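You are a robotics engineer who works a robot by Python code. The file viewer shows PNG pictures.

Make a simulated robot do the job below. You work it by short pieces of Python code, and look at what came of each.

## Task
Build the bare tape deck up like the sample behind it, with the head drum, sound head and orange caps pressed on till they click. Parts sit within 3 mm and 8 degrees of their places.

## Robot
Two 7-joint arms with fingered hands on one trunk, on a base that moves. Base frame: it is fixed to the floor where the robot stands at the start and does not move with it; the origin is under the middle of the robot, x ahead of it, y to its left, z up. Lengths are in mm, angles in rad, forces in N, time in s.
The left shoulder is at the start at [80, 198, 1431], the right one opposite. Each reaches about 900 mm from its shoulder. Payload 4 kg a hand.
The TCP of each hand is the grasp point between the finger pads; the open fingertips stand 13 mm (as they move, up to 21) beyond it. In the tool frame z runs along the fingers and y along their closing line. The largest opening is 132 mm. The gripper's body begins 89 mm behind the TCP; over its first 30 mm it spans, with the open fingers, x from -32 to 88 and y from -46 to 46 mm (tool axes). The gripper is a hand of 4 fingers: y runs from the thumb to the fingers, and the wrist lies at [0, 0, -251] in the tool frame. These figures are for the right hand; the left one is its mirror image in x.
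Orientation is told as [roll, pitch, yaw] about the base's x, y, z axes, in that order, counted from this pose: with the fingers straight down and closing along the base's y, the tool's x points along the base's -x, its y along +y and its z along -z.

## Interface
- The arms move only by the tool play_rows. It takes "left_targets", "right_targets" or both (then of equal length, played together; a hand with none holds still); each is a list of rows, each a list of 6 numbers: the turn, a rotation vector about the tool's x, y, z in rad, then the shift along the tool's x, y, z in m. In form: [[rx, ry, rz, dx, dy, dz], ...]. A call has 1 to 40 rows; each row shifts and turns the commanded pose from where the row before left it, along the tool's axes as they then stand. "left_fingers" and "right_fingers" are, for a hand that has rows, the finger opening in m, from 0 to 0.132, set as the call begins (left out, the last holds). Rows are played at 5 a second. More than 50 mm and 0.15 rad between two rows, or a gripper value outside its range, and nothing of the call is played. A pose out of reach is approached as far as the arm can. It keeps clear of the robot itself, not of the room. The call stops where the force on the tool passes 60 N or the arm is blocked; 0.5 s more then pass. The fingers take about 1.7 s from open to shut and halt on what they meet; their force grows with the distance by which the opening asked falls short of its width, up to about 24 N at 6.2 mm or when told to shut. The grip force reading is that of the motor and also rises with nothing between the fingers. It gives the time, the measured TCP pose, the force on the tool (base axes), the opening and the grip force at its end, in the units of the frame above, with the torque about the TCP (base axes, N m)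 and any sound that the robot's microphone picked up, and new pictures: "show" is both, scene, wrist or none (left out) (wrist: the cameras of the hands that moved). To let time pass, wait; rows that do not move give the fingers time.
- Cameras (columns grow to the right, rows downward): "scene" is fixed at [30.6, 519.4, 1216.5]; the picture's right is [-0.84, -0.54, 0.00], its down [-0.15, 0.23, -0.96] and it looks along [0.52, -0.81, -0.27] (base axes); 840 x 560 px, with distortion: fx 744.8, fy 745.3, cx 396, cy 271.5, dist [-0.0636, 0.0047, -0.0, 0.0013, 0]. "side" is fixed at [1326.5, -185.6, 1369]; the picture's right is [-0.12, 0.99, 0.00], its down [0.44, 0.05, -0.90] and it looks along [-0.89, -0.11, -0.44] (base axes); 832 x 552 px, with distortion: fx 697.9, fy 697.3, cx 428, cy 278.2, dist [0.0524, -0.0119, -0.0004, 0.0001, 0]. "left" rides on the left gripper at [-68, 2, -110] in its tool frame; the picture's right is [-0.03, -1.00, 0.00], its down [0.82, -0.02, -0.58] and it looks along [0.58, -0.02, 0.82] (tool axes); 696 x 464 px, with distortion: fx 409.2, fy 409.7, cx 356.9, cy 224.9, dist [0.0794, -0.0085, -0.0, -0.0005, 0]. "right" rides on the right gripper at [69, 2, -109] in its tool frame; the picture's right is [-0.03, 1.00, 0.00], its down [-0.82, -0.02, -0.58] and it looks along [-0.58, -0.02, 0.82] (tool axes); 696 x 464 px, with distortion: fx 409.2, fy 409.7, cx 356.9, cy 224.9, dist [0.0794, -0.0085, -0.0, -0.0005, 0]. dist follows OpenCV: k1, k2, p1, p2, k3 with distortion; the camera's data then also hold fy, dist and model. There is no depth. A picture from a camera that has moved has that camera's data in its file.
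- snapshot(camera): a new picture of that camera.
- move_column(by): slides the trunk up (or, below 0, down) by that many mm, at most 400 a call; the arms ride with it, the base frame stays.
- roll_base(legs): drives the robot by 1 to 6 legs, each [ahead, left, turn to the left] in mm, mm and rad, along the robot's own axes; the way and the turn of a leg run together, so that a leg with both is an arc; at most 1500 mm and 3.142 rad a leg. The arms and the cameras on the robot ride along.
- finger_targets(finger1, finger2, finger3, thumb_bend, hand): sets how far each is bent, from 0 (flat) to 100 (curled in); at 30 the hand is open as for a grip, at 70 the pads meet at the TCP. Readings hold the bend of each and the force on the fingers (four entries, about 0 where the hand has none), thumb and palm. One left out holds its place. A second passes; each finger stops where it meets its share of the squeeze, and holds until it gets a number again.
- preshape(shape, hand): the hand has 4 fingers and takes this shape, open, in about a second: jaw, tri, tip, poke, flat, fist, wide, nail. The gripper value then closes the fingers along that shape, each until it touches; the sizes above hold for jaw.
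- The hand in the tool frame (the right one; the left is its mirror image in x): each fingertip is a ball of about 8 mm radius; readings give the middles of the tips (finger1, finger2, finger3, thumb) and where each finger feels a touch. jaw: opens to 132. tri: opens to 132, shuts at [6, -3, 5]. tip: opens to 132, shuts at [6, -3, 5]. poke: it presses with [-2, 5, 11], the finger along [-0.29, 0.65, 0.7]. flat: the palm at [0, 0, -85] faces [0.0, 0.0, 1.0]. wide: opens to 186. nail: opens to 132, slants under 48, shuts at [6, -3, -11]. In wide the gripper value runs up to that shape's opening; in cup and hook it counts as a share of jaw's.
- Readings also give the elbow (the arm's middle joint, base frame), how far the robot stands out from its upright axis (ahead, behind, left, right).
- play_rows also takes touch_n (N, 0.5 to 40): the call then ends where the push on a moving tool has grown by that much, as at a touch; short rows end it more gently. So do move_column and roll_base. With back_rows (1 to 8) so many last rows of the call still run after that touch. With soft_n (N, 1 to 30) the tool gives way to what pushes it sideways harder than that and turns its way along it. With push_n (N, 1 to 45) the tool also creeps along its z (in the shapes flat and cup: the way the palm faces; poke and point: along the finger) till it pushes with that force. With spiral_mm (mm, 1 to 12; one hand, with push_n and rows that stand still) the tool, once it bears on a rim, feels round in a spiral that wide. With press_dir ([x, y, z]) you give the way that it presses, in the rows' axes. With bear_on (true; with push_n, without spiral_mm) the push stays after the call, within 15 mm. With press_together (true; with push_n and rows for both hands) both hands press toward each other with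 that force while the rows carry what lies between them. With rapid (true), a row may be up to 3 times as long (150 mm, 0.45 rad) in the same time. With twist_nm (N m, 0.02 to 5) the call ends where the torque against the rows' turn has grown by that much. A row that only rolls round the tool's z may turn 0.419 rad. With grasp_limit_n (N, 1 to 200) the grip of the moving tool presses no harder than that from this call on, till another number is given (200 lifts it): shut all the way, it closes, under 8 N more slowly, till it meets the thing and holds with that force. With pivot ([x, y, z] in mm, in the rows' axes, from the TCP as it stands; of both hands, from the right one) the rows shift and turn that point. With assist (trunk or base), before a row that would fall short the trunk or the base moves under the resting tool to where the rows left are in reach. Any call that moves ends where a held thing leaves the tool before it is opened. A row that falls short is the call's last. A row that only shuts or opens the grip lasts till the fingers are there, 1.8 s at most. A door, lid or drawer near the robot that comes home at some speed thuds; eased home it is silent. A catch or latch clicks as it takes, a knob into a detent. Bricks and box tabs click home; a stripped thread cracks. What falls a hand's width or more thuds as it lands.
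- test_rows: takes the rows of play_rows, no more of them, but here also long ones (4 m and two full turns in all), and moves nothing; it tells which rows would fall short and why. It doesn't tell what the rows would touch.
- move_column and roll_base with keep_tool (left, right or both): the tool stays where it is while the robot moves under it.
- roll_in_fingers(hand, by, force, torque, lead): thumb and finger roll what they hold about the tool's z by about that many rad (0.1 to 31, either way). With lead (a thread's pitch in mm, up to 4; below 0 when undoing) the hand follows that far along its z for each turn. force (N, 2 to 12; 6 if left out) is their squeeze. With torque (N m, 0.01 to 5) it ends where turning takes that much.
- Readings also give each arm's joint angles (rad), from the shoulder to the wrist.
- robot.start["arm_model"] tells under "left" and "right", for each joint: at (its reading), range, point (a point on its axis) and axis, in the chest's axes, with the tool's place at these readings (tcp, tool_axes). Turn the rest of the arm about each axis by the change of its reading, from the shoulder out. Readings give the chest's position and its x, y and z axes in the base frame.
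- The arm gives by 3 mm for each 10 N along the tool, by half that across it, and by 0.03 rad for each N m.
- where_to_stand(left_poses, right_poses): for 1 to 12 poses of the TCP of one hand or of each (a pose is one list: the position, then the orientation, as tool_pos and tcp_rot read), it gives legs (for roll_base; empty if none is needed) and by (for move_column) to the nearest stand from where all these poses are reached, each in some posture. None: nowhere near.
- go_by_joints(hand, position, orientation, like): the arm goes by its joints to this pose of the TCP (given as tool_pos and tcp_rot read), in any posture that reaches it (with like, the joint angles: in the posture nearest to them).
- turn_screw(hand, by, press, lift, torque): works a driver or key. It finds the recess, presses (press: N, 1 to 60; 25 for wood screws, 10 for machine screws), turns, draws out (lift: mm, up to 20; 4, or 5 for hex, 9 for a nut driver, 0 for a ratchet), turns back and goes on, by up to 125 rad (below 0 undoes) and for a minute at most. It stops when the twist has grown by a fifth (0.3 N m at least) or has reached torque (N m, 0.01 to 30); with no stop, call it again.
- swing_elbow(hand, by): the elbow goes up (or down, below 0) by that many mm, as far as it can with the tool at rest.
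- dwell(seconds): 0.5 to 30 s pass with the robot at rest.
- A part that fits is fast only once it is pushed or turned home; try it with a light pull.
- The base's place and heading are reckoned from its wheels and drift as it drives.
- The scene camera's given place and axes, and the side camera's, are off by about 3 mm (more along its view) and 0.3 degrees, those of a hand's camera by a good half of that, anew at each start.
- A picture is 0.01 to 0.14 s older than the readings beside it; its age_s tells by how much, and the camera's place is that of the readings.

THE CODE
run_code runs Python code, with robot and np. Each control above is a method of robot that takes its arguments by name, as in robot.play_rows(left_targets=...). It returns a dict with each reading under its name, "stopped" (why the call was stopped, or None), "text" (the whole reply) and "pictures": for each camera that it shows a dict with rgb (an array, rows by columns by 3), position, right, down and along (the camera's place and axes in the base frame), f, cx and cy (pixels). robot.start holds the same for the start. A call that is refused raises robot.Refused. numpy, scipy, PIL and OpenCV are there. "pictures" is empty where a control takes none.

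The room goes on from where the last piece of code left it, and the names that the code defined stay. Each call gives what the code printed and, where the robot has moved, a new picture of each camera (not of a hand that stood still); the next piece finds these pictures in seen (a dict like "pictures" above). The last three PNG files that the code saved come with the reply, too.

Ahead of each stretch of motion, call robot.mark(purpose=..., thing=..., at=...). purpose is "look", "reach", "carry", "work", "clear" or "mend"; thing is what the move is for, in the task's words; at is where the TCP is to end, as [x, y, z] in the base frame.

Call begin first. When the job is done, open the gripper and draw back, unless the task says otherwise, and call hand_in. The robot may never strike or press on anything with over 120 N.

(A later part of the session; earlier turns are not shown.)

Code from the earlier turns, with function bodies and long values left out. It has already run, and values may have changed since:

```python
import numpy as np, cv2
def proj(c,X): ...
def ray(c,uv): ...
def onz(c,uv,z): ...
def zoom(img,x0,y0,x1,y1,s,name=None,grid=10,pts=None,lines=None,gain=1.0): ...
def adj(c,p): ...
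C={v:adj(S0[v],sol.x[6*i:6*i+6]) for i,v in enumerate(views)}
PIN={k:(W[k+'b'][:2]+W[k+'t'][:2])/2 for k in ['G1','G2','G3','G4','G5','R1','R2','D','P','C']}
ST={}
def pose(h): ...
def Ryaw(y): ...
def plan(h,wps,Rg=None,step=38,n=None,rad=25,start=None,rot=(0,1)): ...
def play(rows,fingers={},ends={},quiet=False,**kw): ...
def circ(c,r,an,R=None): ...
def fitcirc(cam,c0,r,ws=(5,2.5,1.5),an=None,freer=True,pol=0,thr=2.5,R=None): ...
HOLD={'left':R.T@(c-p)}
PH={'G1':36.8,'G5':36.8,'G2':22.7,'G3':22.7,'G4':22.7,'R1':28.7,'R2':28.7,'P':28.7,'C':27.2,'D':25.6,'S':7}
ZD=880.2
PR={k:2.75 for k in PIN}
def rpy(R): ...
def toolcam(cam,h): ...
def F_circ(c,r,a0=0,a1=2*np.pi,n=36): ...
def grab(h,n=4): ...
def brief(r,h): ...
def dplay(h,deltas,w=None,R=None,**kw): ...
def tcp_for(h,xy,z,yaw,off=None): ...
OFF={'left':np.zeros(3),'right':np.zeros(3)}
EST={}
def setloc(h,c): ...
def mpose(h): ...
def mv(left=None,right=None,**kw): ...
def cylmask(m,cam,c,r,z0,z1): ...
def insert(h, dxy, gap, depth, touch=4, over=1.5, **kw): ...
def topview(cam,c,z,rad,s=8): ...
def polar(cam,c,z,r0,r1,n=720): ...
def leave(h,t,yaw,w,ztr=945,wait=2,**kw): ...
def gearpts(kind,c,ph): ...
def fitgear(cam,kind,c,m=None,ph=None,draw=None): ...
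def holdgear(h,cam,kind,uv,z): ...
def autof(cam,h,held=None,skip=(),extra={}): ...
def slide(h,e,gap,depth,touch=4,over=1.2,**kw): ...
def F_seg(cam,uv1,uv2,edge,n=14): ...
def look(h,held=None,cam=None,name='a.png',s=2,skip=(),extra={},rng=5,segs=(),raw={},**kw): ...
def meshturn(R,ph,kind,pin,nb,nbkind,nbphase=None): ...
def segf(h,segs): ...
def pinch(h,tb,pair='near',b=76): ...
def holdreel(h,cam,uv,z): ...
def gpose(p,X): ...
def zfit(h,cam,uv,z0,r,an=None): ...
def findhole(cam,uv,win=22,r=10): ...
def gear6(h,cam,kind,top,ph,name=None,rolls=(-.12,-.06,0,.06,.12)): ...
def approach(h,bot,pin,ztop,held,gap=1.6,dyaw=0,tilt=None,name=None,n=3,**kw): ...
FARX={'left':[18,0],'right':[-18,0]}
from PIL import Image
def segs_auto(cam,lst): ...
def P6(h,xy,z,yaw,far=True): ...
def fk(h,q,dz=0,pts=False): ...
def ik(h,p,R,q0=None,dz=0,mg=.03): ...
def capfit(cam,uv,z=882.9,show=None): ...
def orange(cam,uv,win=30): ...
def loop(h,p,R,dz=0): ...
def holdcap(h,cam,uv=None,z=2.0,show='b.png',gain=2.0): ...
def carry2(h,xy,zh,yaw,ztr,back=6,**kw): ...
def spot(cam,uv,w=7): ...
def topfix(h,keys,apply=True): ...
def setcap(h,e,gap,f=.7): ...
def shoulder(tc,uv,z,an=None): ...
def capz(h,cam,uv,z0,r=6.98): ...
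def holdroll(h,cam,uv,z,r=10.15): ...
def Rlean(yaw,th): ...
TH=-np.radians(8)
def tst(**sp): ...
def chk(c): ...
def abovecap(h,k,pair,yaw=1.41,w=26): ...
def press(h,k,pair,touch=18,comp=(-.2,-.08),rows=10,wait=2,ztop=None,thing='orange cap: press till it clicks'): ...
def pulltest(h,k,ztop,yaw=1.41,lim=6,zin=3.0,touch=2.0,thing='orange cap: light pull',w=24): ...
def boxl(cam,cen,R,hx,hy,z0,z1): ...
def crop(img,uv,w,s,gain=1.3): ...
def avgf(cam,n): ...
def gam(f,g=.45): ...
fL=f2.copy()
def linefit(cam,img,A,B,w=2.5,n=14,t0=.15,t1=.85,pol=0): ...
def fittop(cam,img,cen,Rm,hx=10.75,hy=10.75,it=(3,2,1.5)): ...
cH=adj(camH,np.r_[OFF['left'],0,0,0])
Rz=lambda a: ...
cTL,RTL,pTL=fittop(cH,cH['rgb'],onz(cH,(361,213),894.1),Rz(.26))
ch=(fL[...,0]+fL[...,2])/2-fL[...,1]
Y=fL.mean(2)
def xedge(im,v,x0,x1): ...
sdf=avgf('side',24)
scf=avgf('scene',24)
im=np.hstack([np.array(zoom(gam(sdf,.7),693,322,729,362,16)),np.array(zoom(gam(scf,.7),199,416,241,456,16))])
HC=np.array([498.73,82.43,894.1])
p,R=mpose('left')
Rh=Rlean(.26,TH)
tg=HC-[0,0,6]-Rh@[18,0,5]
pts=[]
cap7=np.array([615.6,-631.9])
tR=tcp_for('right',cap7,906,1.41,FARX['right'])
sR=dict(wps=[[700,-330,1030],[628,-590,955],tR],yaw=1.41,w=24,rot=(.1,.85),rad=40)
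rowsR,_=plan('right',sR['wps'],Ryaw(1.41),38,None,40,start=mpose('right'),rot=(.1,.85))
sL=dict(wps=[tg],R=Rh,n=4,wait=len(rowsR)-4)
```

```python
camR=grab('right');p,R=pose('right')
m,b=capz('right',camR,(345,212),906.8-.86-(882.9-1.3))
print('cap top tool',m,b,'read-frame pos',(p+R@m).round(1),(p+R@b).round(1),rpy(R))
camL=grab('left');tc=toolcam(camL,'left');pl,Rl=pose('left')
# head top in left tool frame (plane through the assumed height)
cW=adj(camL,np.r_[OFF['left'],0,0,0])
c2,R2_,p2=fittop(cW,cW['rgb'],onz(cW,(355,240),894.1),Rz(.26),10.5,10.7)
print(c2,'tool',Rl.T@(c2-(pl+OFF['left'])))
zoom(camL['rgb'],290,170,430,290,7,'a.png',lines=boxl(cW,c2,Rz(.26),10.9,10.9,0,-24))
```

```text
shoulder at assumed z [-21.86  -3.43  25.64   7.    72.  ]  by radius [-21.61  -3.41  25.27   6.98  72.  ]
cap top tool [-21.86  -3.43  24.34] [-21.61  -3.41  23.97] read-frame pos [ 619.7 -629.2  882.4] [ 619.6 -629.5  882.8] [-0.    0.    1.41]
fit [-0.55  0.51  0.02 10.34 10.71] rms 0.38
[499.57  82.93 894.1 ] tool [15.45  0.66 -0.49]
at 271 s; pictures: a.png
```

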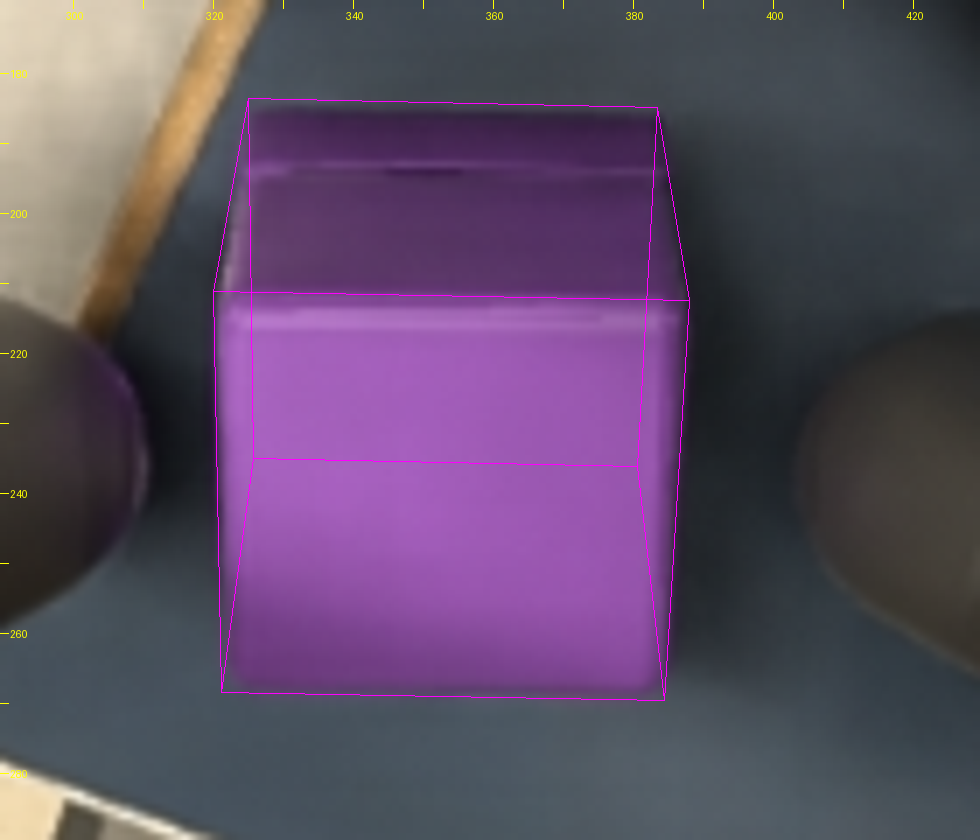

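```python
EST.pop('right',None);EST.pop('left',None)
t=np.r_[619.65,-629.35,886.0]-Ryaw(1.41)@[-17.6,.1,0]
robot.mark(purpose='reach',thing='grip the sound head; fingers down around the orange cap',at=t.tolist())
pr=mpose('right')[0];tm=t+OFF['right']
r=mv(right=dict(wps=[np.r_[tm[:2],pr[2]-8],tm],yaw=1.41,n=5,rad=6),left=dict(w=0,hold=5),grasp_limit_n=9)
camR=grab('right');m,b=capz('right',camR,(352,244),3.2)
```

```text
left t 272.1 stopped: None tool_pos=[518.0, 84.7, 895.5] contact_force=[-0.8, 0.6, 0.1] ft_torque=[-0.03, 0.02, 0.0] width=3.9 grasp_force=0.0 finger forces=[0.0, 0.1, 0.1, 0.0, 0.0, 0.0]
   tips [[-17.8, 7.7, 5.7], [18.4, 19.7, 5.1], [17.7, -18.9, 4.4], [-18.6, -6.0, 5.7]] read+off-aim [0. 0. 0.] j [ 0.58 -0.68  1.06  1.45  2.44  2.08 -2.32]
right t 272.1 stopped: None tool_pos=[617.2, -647.4, 885.4] contact_force=[0.9, 0.1, -0.2] ft_torque=[-0.03, -0.02, 0.0] width=24.9 grasp_force=0.0 finger forces=[0.1, 0.0, 0.1, 0.0, 0.0, 0.1]
   tips [[17.4, 19.7, 4.9], [-17.6, 20.3, 4.6], [-17.8, -20.0, 4.7], [17.4, -20.4, 4.4]] read+off-aim [ 0.27 -0.66 -0.6 ] j [ 0.18  0.84  0.03  0.68  2.54  1.88 -0.89]
shoulder at assumed z [-17.08   1.15   4.5    6.94  72.  ]  by radius [-17.59   1.13   5.15   6.98  72.  ]
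at 272 s; pictures: scene, right, left, side
```

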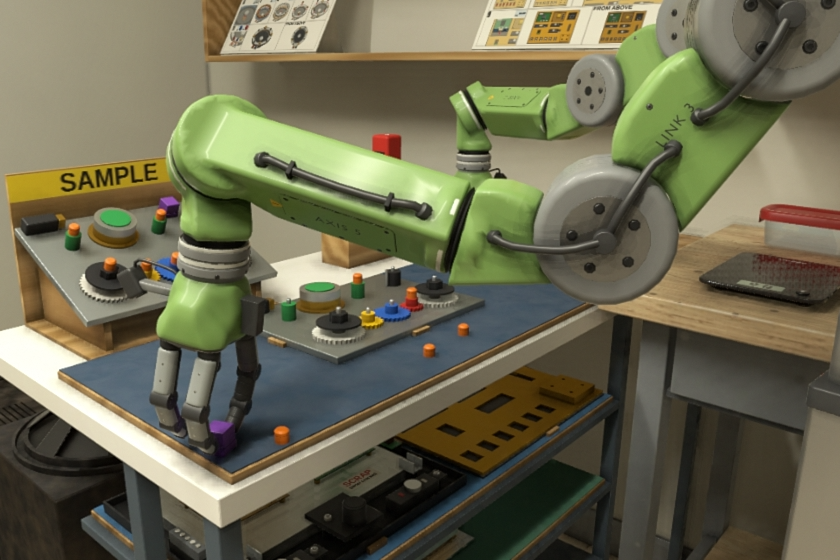

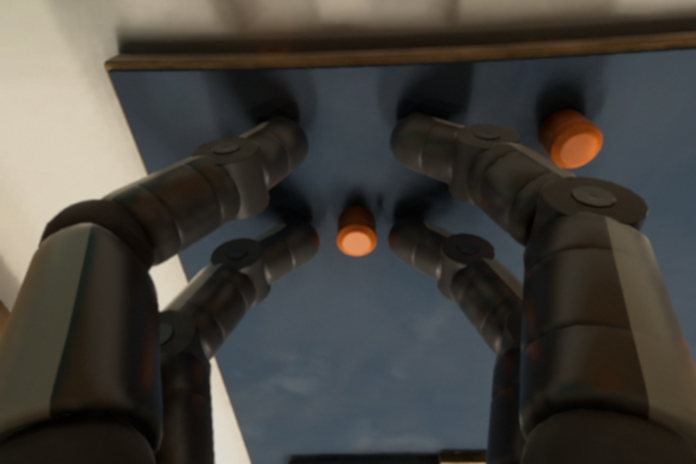

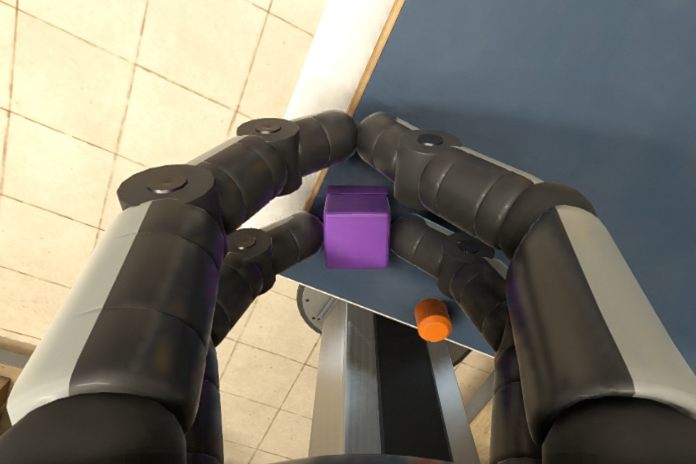

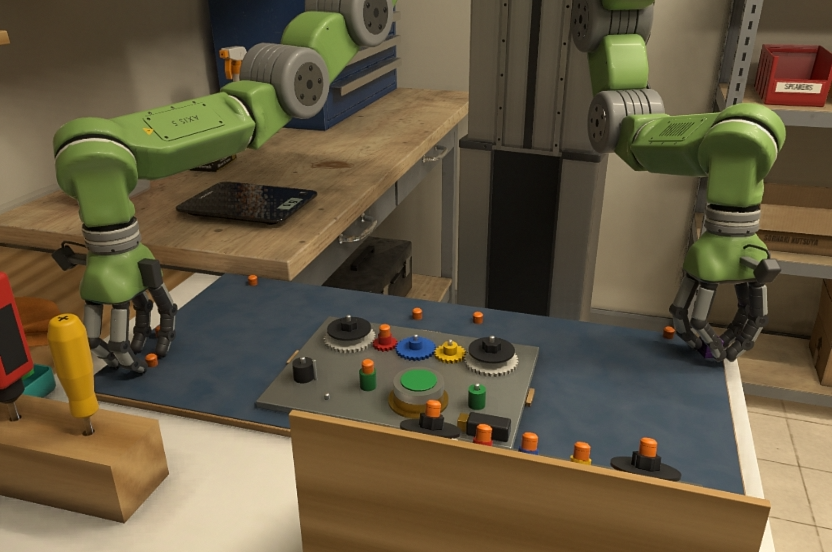

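```python
robot.mark(purpose='reach',thing='grip the orange cap and the sound head',at=pose('right')[0].tolist())
r=play({'right':[[0.]*6],'left':[[0.]*6]},{'right':0,'left':0},quiet=True,grasp_limit_n=9)
for h in('left','right'):brief(r,h);print(ST[h+'_fingertips'])
camR=grab('right');botR=holdcap('right',camR,uv=orange(camR,(354,243)),z=3.2)
```

```text
t 273.8 stopped: None tool_pos=[518.1, 84.6, 895.5] contact_force=[-0.3, 0.2, 0.4] ft_torque=[-0.02, -0.01, 0.0] width=3.4 grasp_force=9.4 finger forces=[0.0, 7.8, 7.8, 0.0, 0.0, 0.0]
  >> left_mean force [-0.2, 0.05, -0.02]
  >> left_touch [None, [17.9, 11.7, 5.5], [18.2, -12.0, 4.0], None]
[[-18.2, 5.8, 5.3], [18.2, 16.9, 5.0], [18.1, -15.8, 4.6], [-17.0, -5.5, 5.2]]
t 273.8 stopped: None tool_pos=[617.0, -647.1, 885.0] contact_force=[-0.5, 0.2, 0.0] ft_torque=[0.03, -0.02, 0.02] width=3.4 grasp_force=9.1 finger forces=[0.1, 7.4, 7.7, 0.0, 0.0, 0.1]
  >> right_mean force [-0.05, 0.19, 0.49]
  >> right_touch [None, [-17.5, 6.1, 5.2], [-17.8, -7.0, 5.3], None]
[[18.2, 4.4, 5.5], [-18.5, 12.4, 4.5], [-18.0, -13.1, 5.5], [17.6, -7.0, 4.1]]
top [-17.35  -0.77   3.2 ] 5.19 44 base [-16.56  -0.71  15.75] 29 lean deg [3.6 0.3]
at 274 s; pictures: scene, right, side, b.png
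```

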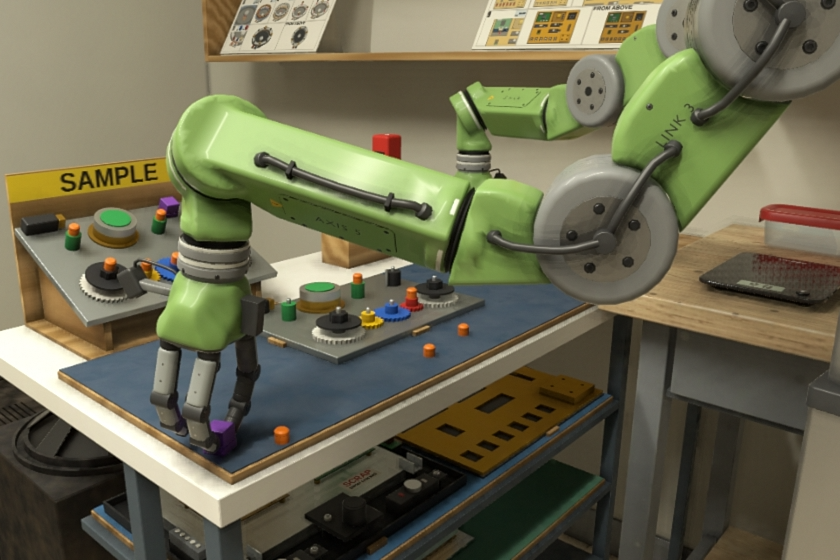

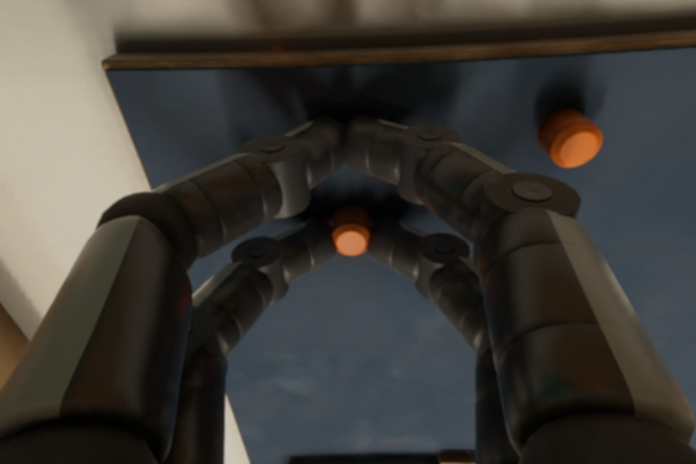

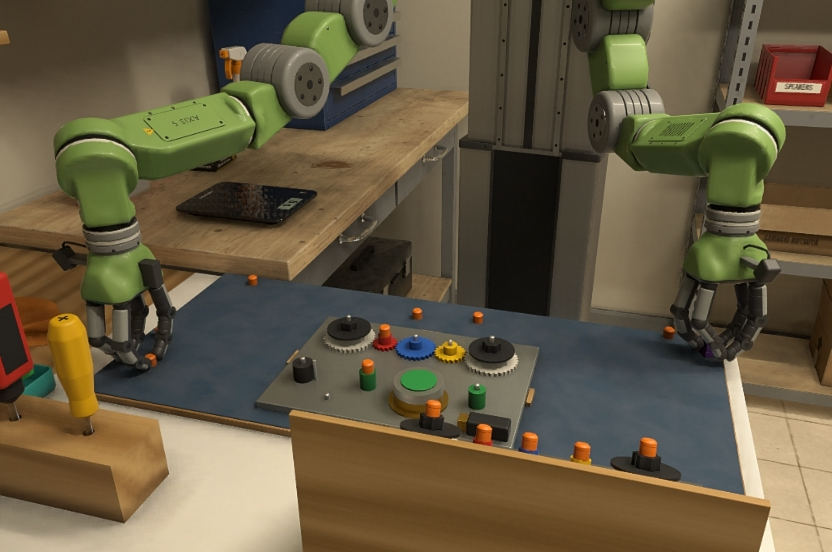

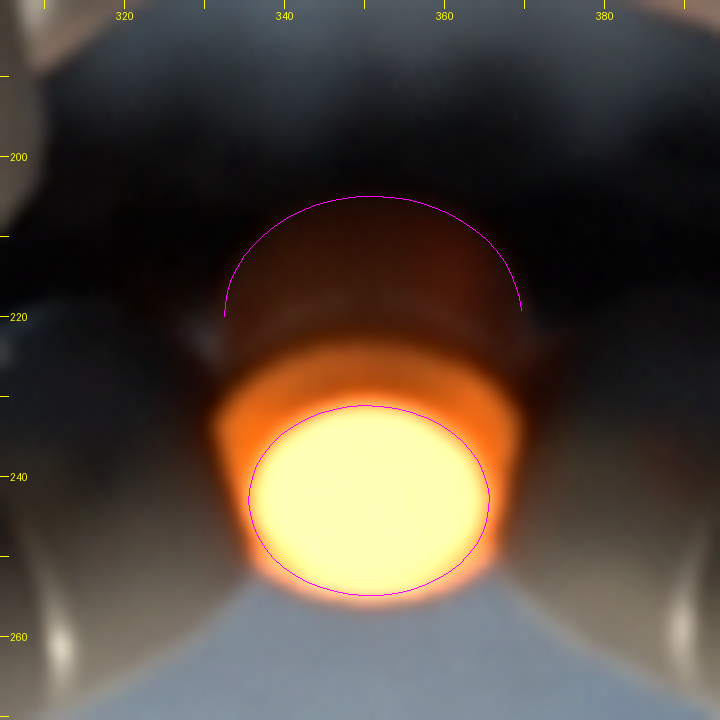

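```python
HOLD['right']=np.array([-17.2,-.75,3.2]);EST.pop('right',None)
s,t=carry2('right',PIN['P'],ZD+29.3+5.5+15.7,1.41,940)
if tst(right=s):
    robot.mark(purpose='carry',thing='orange cap to the pinch roller pin',at=(t-OFF['right']).tolist())
    mv(right=s)
    camR=grab('right');botR=holdcap('right',camR,uv=orange(camR,(351,243)),z=3.2)
    c=look('right',held=[(8,0,13)],cam=camR,name='a.png')
    topfix('right',['P','G5'],apply=False);print(OFF)
```

```text
9 every row is in reach
right t 276.1 stopped: None tool_pos=[636.0, -439.7, 934.6] contact_force=[0.2, 0.0, 0.5] ft_torque=[-0.02, -0.02, -0.04] width=3.3 grasp_force=8.5 finger forces=[0.0, 7.5, 7.8, 0.1, 0.1, 0.0]
  >> right_touch [None, [-17.4, 5.6, 5.6], [-18.3, -7.0, 4.9], None]
   tips [[18.2, 4.4, 5.5], [-17.8, 10.7, 5.4], [-18.0, -13.1, 5.5], [18.0, -7.8, 4.7]] read+off-aim [-0.16  1.51  3.04] j [-0.19  0.56  0.28  0.98  2.31  2.29 -0.76]
top [-17.    -0.94   3.2 ] 5.21 44 base [-16.36  -0.84  15.75] 30 lean deg [2.9 0.4]
coarse [-1. -1.  0.]
locate [-0.96 -0.93 -0.66] [-0.18  1.24 -2.76] {'eR': '25/26', 'eF': '11/14'}
right TCP in map [ 633.21 -440.71  932.54] rpy mrad [   0.    1. 1412.] map-read [-2.79 -1.01 -2.06]
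tops {'P': [-0.35, -2.56], 'G5': [0.64, -0.96]}
{'left': array([-3.4,  1.5,  0.3]), 'right': array([-2.79, -1.01, -2.06])}
at 276 s; pictures: scene, right, side, b.png, a.png
```

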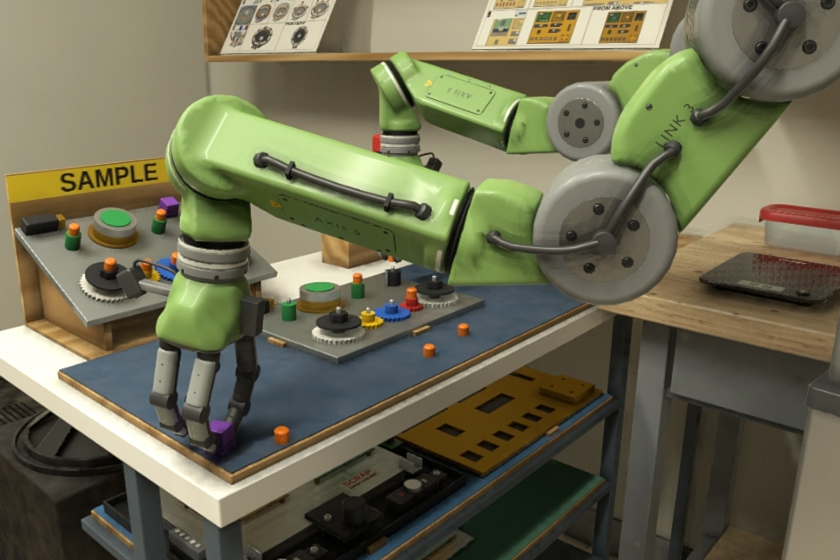

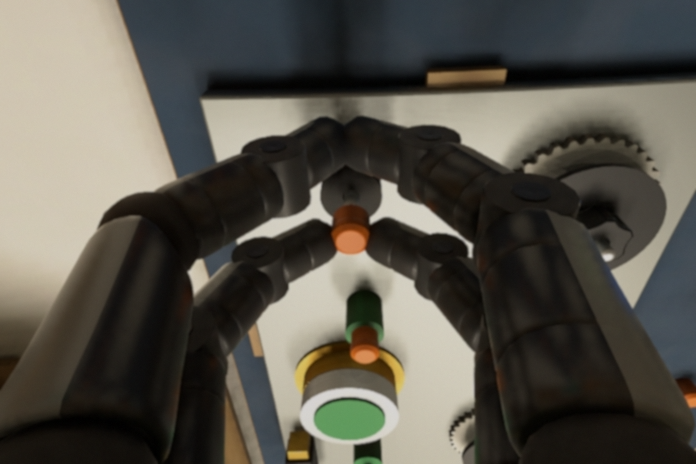

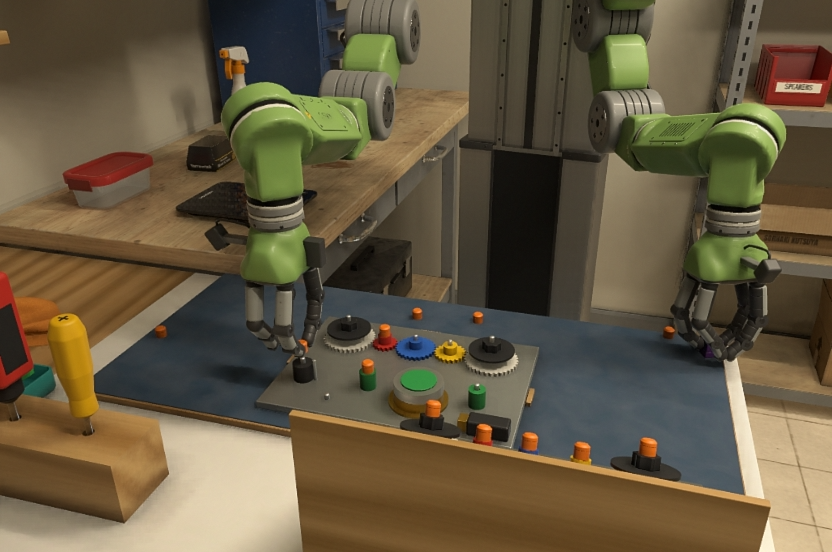

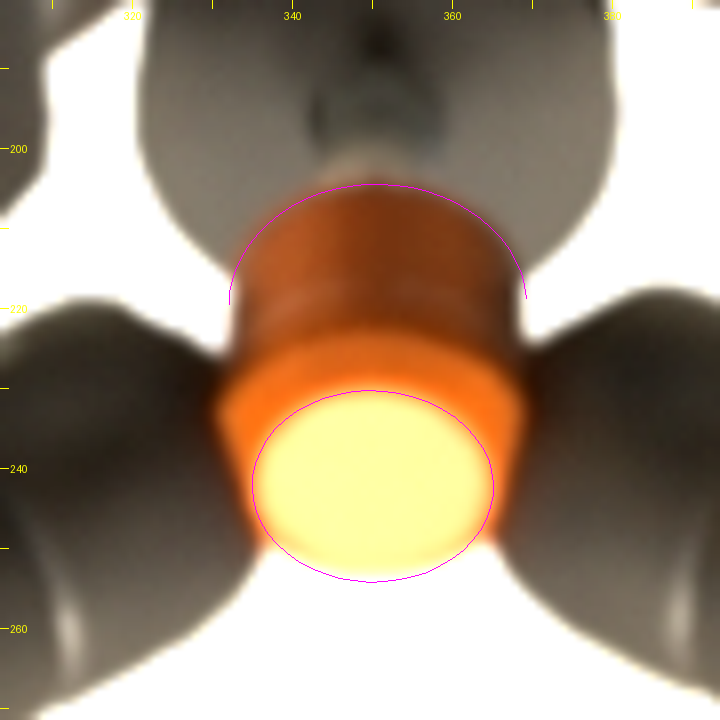

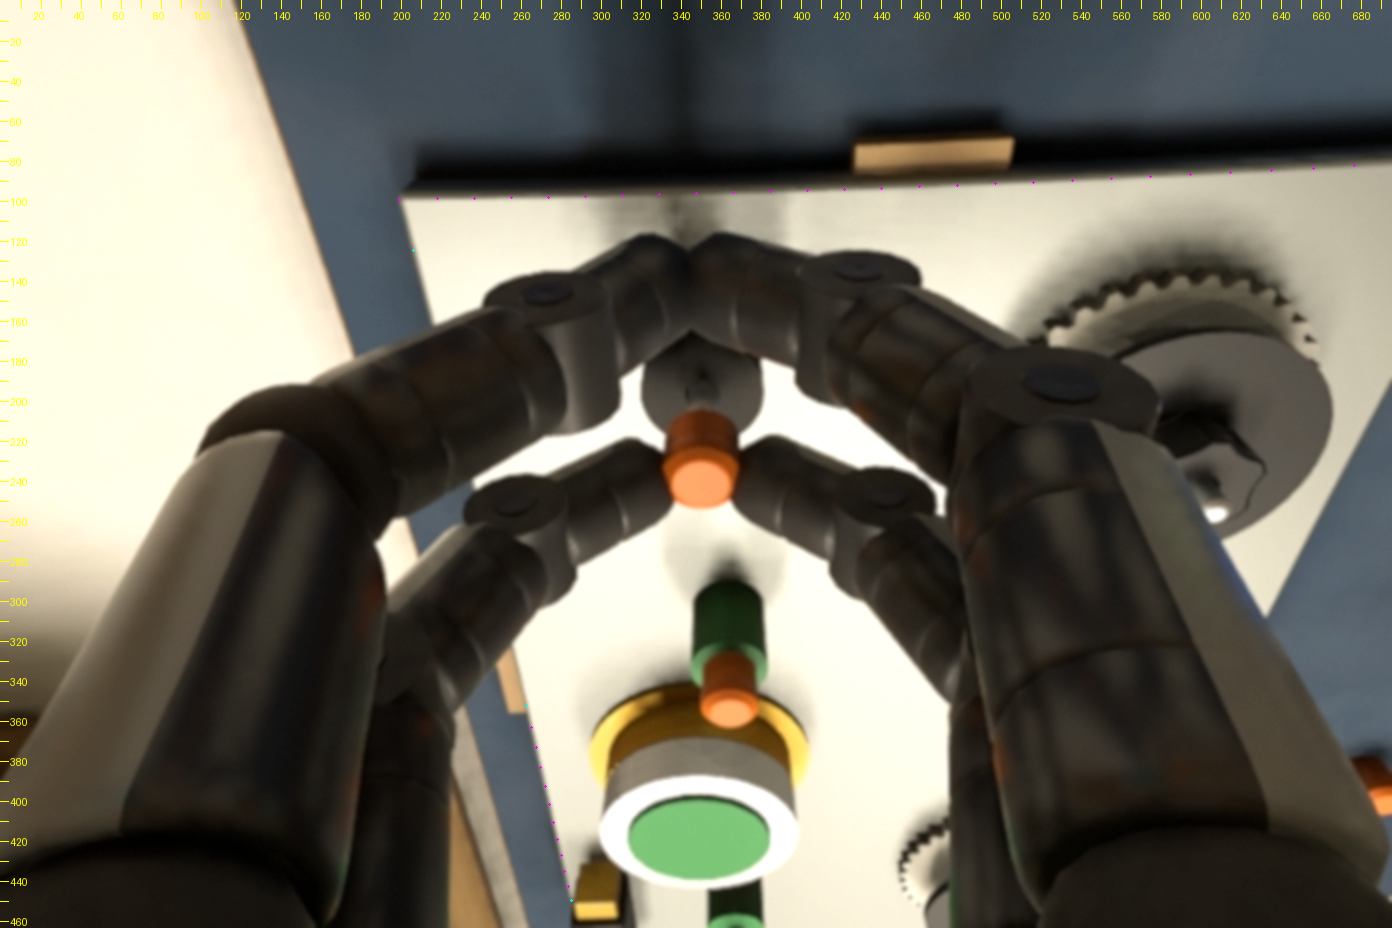

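```python
def rawP():
    cP=np.r_[PIN['P'],ZD+22.3];cD=np.r_[PIN['D'],ZD+29.5]
    return {'Pl':F_circ(cP,12.5,-.16-.5,-.16+.7,12),'Pr':F_circ(cP,12.5,2.98-.7,2.98+.5,12),'drum':F_circ(cD,29.5,1.41-1.6,1.41+1.6,24),'disc':F_circ(cD,21.3,n=24),
     'capR2':F_circ(np.r_[PIN['R2'],ZD+33.7],6.95,1.41-1.4,1.41+1.4,10)}
c=look('right',held=[(8,0,13)],cam=camR,name='a.png',raw=rawP())
topfix('right',['G5'],apply=False)
o=fitcirc(c,np.r_[PIN['P'],ZD+22.3],12.5,ws=(3,2,1.5),an=np.r_[-.16+np.linspace(-.5,.7,14),2.98+np.linspace(-.7,.5,14)]);print('roller',(o[0][:2]-PIN['P']).round(2),o[1:])
print(PR['P'])
p,R=EST['right'];b=p+R@botR;print('e',PIN['P']-b[:2],'gap',b[2]-ZD-29.3)
fR=avgf('right',12);an=np.linspace(0,6.29,40)
zoom(gam(fR,.7),315,165,385,225,13,'b.png',gain=1.5,lines=[proj(c,circ(np.r_[PIN['P'],ZD+z],r_,an)) for z,r_ in((22.3,PR['P']),(29.3,1.5),(22.3,12.5))])
```

```text
coarse [-0.5  0.   0. ]
locate [-0.55 -0.95  1.56] [ 0.11  3.69 -1.66] {'eR': '25/26', 'eF': '12/13', 'Pl': '3/12', 'Pr': '3/12', 'drum': '2/24', 'disc': '6/24', 'capR2': '9/10'}
right TCP in map [ 633.28 -441.03  933.54] rpy mrad [   3.    1. 1413.] map-read [-2.72 -1.33 -1.06]
tops {'G5': [-0.14, -0.19]}
roller [-0.22 -0.96] (np.float64(12.248013333148172), 24, 28)
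2.75
e [0.22 0.  ] gap 8.268578650881135
at 276 s; pictures: a.png, b.png
```

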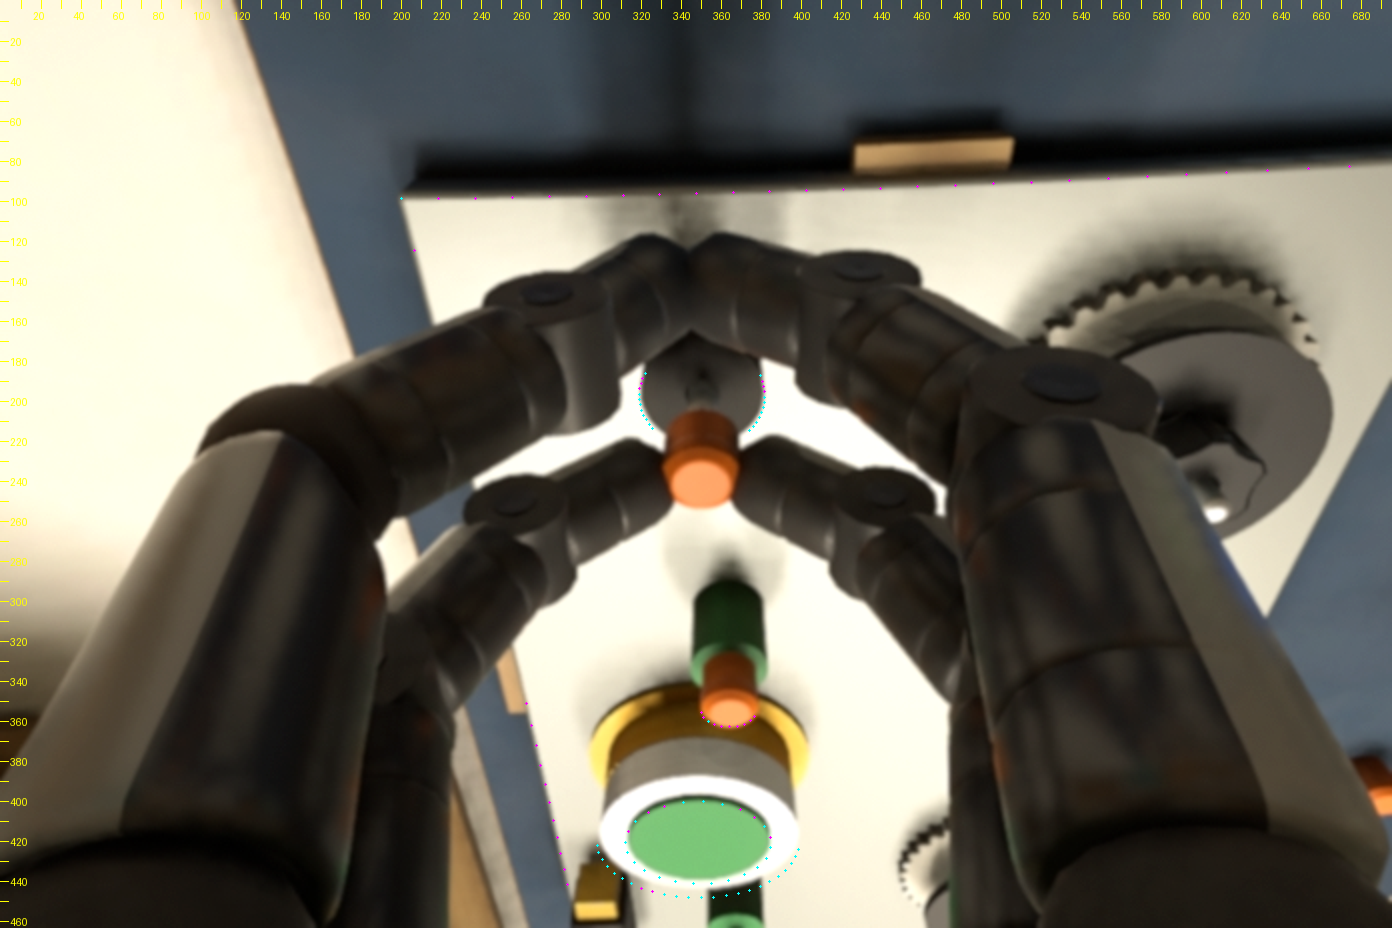

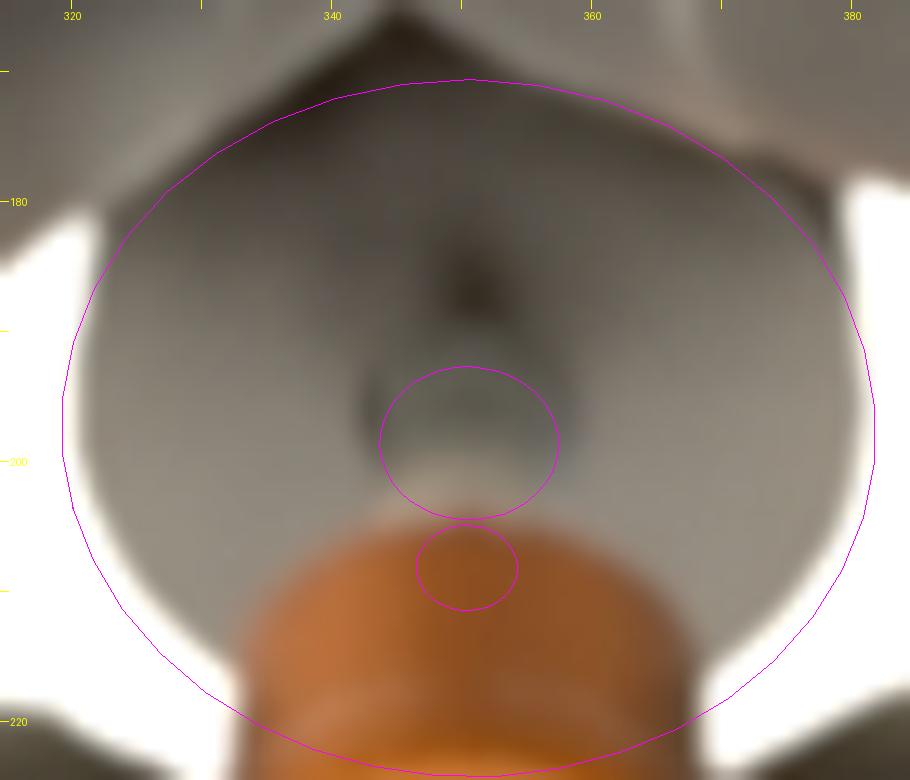

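```python
sdf=avgf('side',30);scf=avgf('scene',30)
an=np.linspace(0,6.29,40);ims=[]
top=p+R@HOLD['right']
for k,f in(('side',sdf),('scene',scf)):
    cc=C[k];u,v=proj(cc,np.r_[PIN['P'],ZD+32])[0].round().astype(int)
    L=[proj(cc,circ(np.r_[PIN['P'],ZD+z],r_,an)) for z,r_ in((22.3,12.5),(29.3,1.5))]+[proj(cc,circ(b,6.9,an))]
    ims.append(np.vstack([np.array(zoom(gam(f,.7),u-20,v-16,u+20,v+16,15,lines=l)) for l in(None,L)]))
Image.fromarray(np.hstack(ims)).save('a.png')
```

```text
at 276 s; pictures: a.png
```

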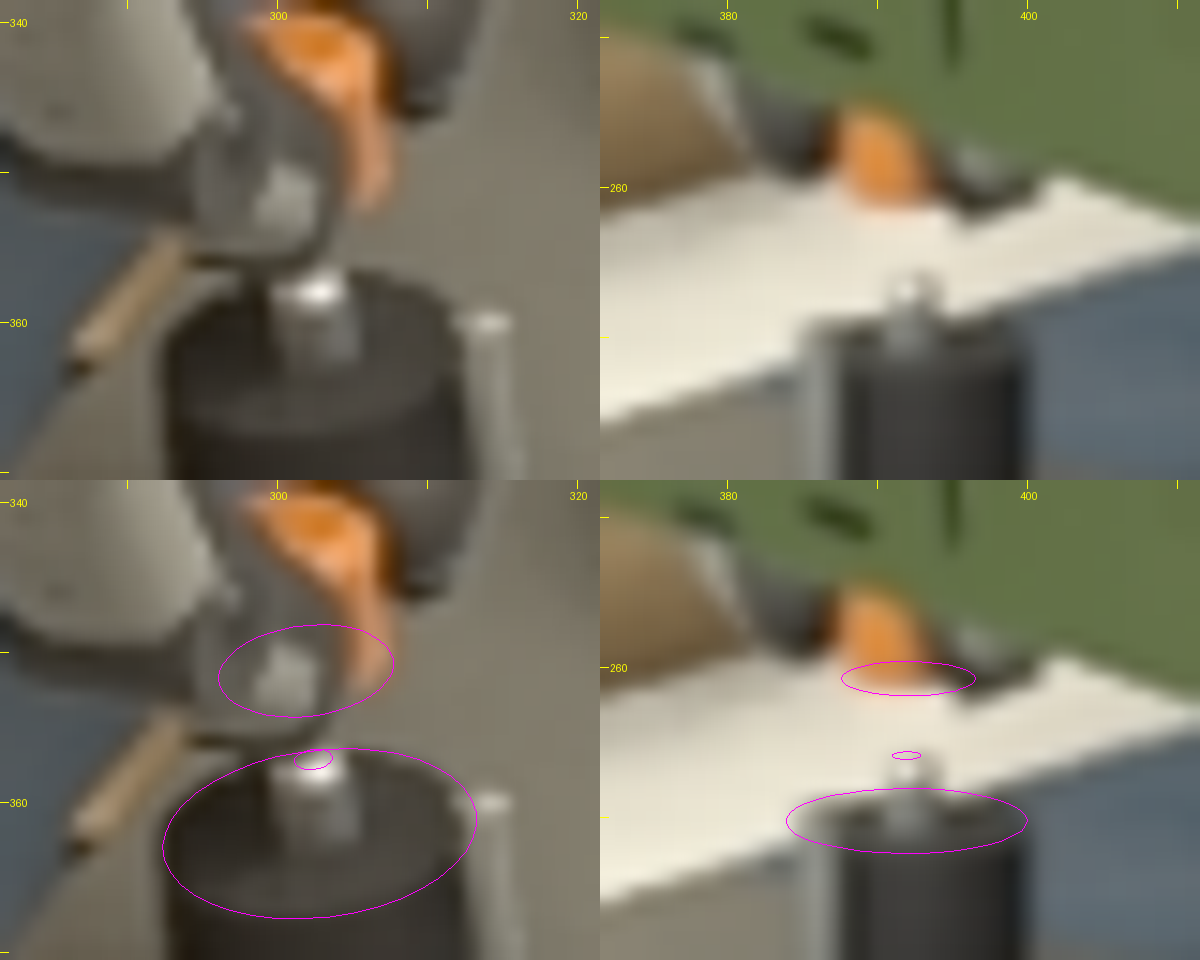

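```python
def sidechk(h,k,bot,zhub,rhub,name='c.png'):
    sdf=avgf('side',20);scf=avgf('scene',20);p,R=mpose(h);b=p+R@bot;an=np.linspace(0,6.29,40);ims=[]
    for kk,f in(('side',sdf),('scene',scf)):
        cc=C[kk];u,v=proj(cc,np.r_[PIN[k],ZD+PH[k]+2])[0].round().astype(int)
        L=[proj(cc,circ(np.r_[PIN[k],ZD+z],r_,an)) for z,r_ in((zhub,rhub),(PH[k],1.5))]+[proj(cc,circ(b,6.9,an))]
        ims.append(np.vstack([np.array(zoom(gam(f,.7),u-20,v-16,u+20,v+16,15,lines=l)) for l in(None,L)]))
    Image.fromarray(np.hstack(ims)).save(name)
robot.mark(purpose='carry',thing='orange cap onto the pinch roller pin',at=(pose('right')[0]+[0,0,-13]).tolist())
dplay('right',[[.05,-.2,-2],[.05,-.2,-2],[0,0,-1.2]],R=mpose('right')[1]);EST.pop('right',None)
camR=grab('right');botR=holdcap('right',camR,uv=orange(camR,(351,243)),z=3.2,show=None)
c=look('right',held=[(8,0,13)],cam=camR,name=None,raw={'capR2':rawP()['capR2']});topfix('right',['G5'],apply=False)
o=fitcirc(c,np.r_[PIN['P'],ZD+22.3],12.5,ws=(3,2,1.5),an=np.r_[-.16+np.linspace(-.5,.7,14),2.98+np.linspace(-.7,.5,14)]);print('roller',(o[0][:2]-PIN['P']).round(2),o[1:])
p,R=EST['right'];b=p+R@botR;print('e',PIN['P']-b[:2],'gap',b[2]-ZD-29.3)
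fR=avgf('right',12);an=np.linspace(0,6.29,40)
zoom(gam(fR,.7),315,165,385,235,13,'b.png',gain=1.5,lines=[proj(c,circ(np.r_[PIN['P'],ZD+z],r_,an)) for z,r_ in((22.3,PR['P']),(29.3,1.5),(22.3,12.5))])
sidechk('right','P',botR,22.3,12.5)
```

```text
t 277.7 stopped: None tool_pos=[636.3, -439.6, 928.3] contact_force=[-0.5, -0.2, -0.9] ft_torque=[-0.03, 0.01, 0.0] width=3.3 grasp_force=9.1 finger forces=[0.1, 7.5, 7.8, 0.0, 0.0, 0.0]
  >> right_touch [None, [-16.5, 5.8, 5.2], [-17.8, -7.3, 5.1], None]
top [-16.98  -0.93   3.2 ] 5.21 44 base [-16.21  -0.91  15.75] 30 lean deg [3.6 0.1]
coarse [-1.  -0.5  0. ]
locate [-1.18 -0.78  0.58] [-0.31  2.64 -2.14] {'eR': '24/26', 'eF': '11/12', 'capR2': '8/10'}
right TCP in map [ 632.28 -441.4   927.78] rpy mrad [   2.    1. 1412.] map-read [-4.02 -1.8  -0.52]
tops {'G5': [-0.23, -0.4]}
roller [-0.3  -1.08] (np.float64(12.214382994503666), 23, 28)
e [1.16 0.54] gap 2.511382782162695
at 278 s; pictures: scene, right, side, b.png, c.png
```

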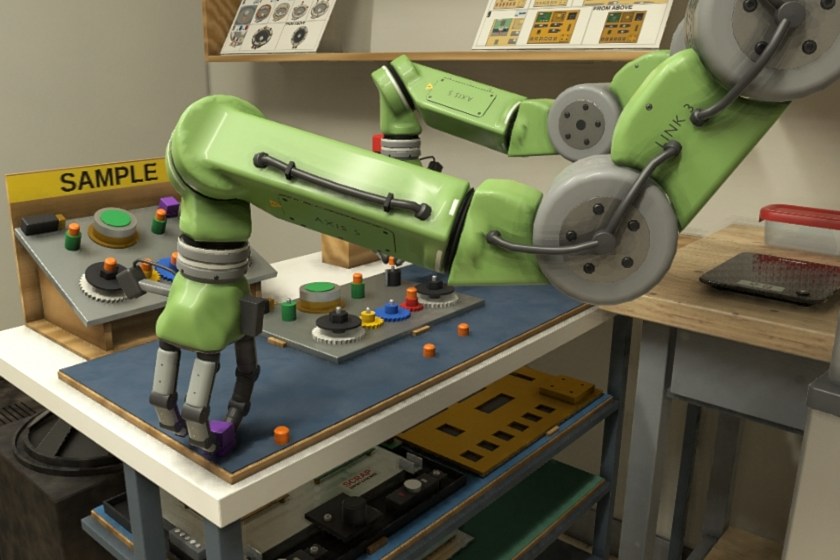

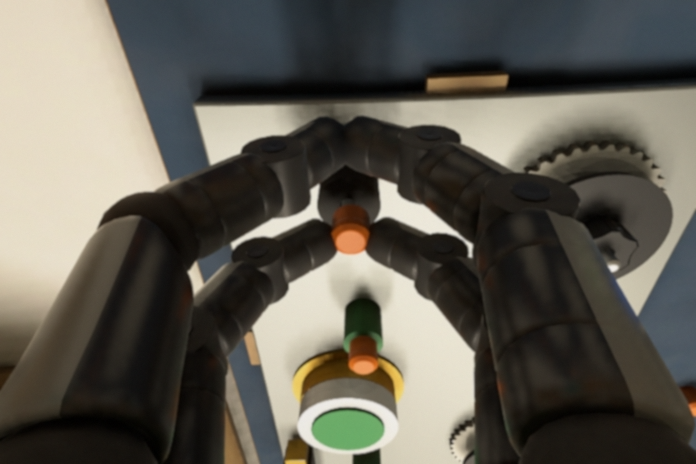

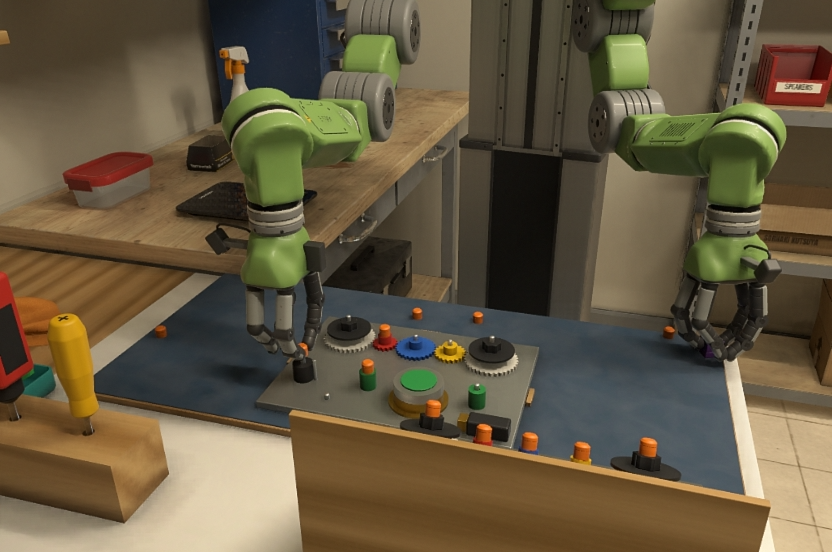

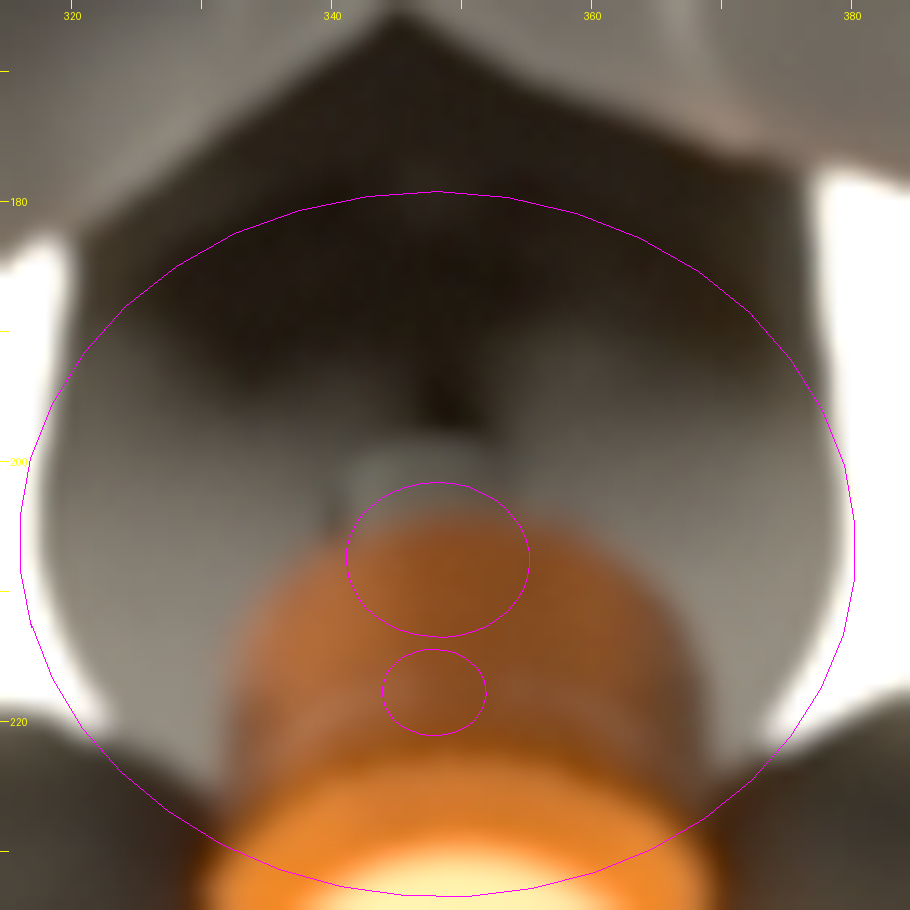

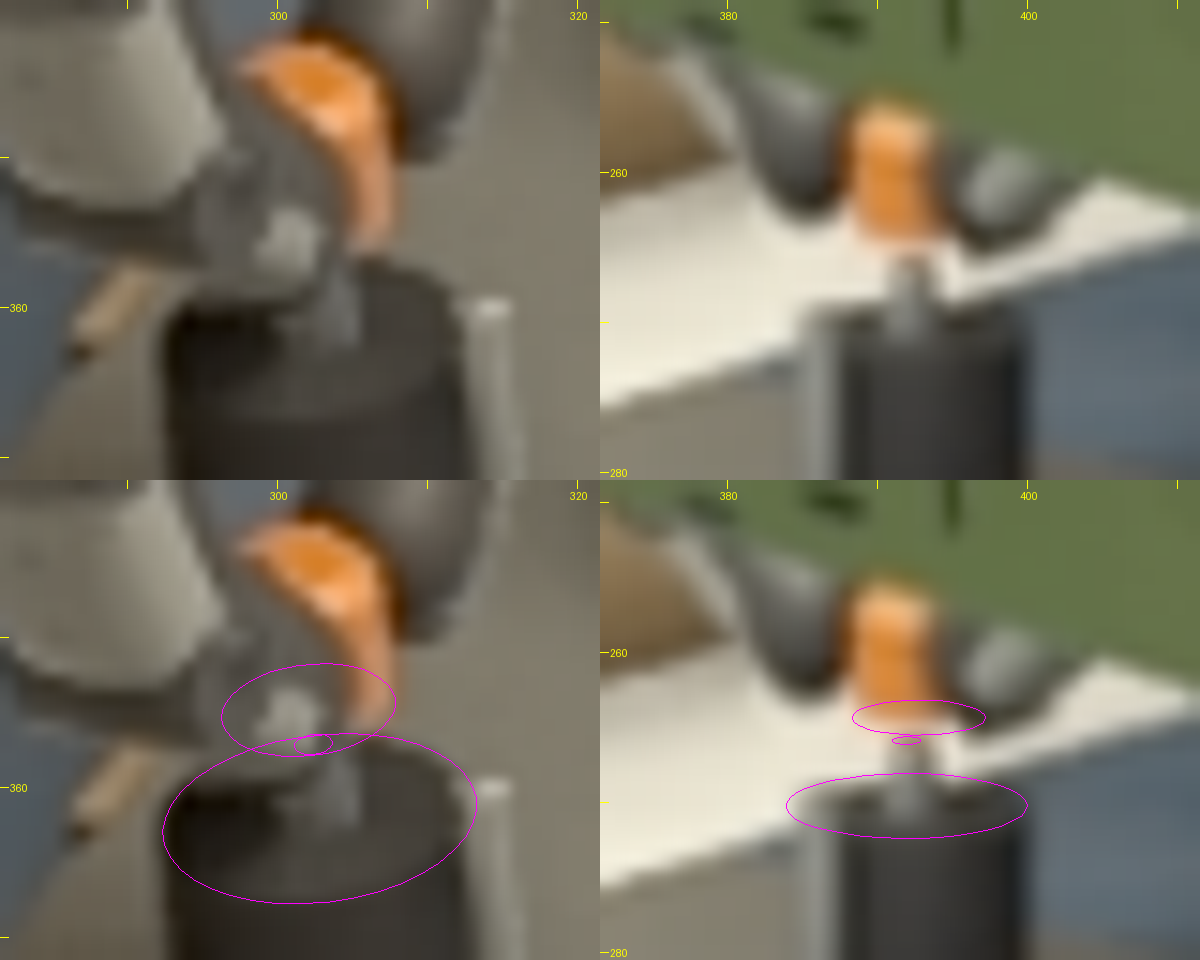

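```python
robot.mark(purpose='carry',thing='orange cap onto the pinch roller pin',at=(pose('right')[0]+[1,0,-8]).tolist())
r=setcap('right',np.array([1.15,-.08]),2.8,f=.85)
camR=grab('right');botR2=holdcap('right',camR,uv=orange(camR,(351,243)),z=3.2)
```

```text
t 279.5 stopped: None tool_pos=[636.9, -440.1, 918.9] contact_force=[-0.4, 1.6, 0.5] ft_torque=[0.05, -0.01, 0.04] width=3.3 grasp_force=9.1 finger forces=[0.0, 8.7, 7.5, 0.1, 0.1, 0.0]
  >> right_touch [None, [-17.4, 5.3, 5.2], [-18.5, -6.6, 4.4], None]
went down 9.4 of 8.0
top [-16.9   -0.78   3.2 ] 5.25 44 base [-16.15  -0.76  15.75] 30 lean deg [3.5 0.1]
at 279 s; pictures: scene, right, side, b.png
```

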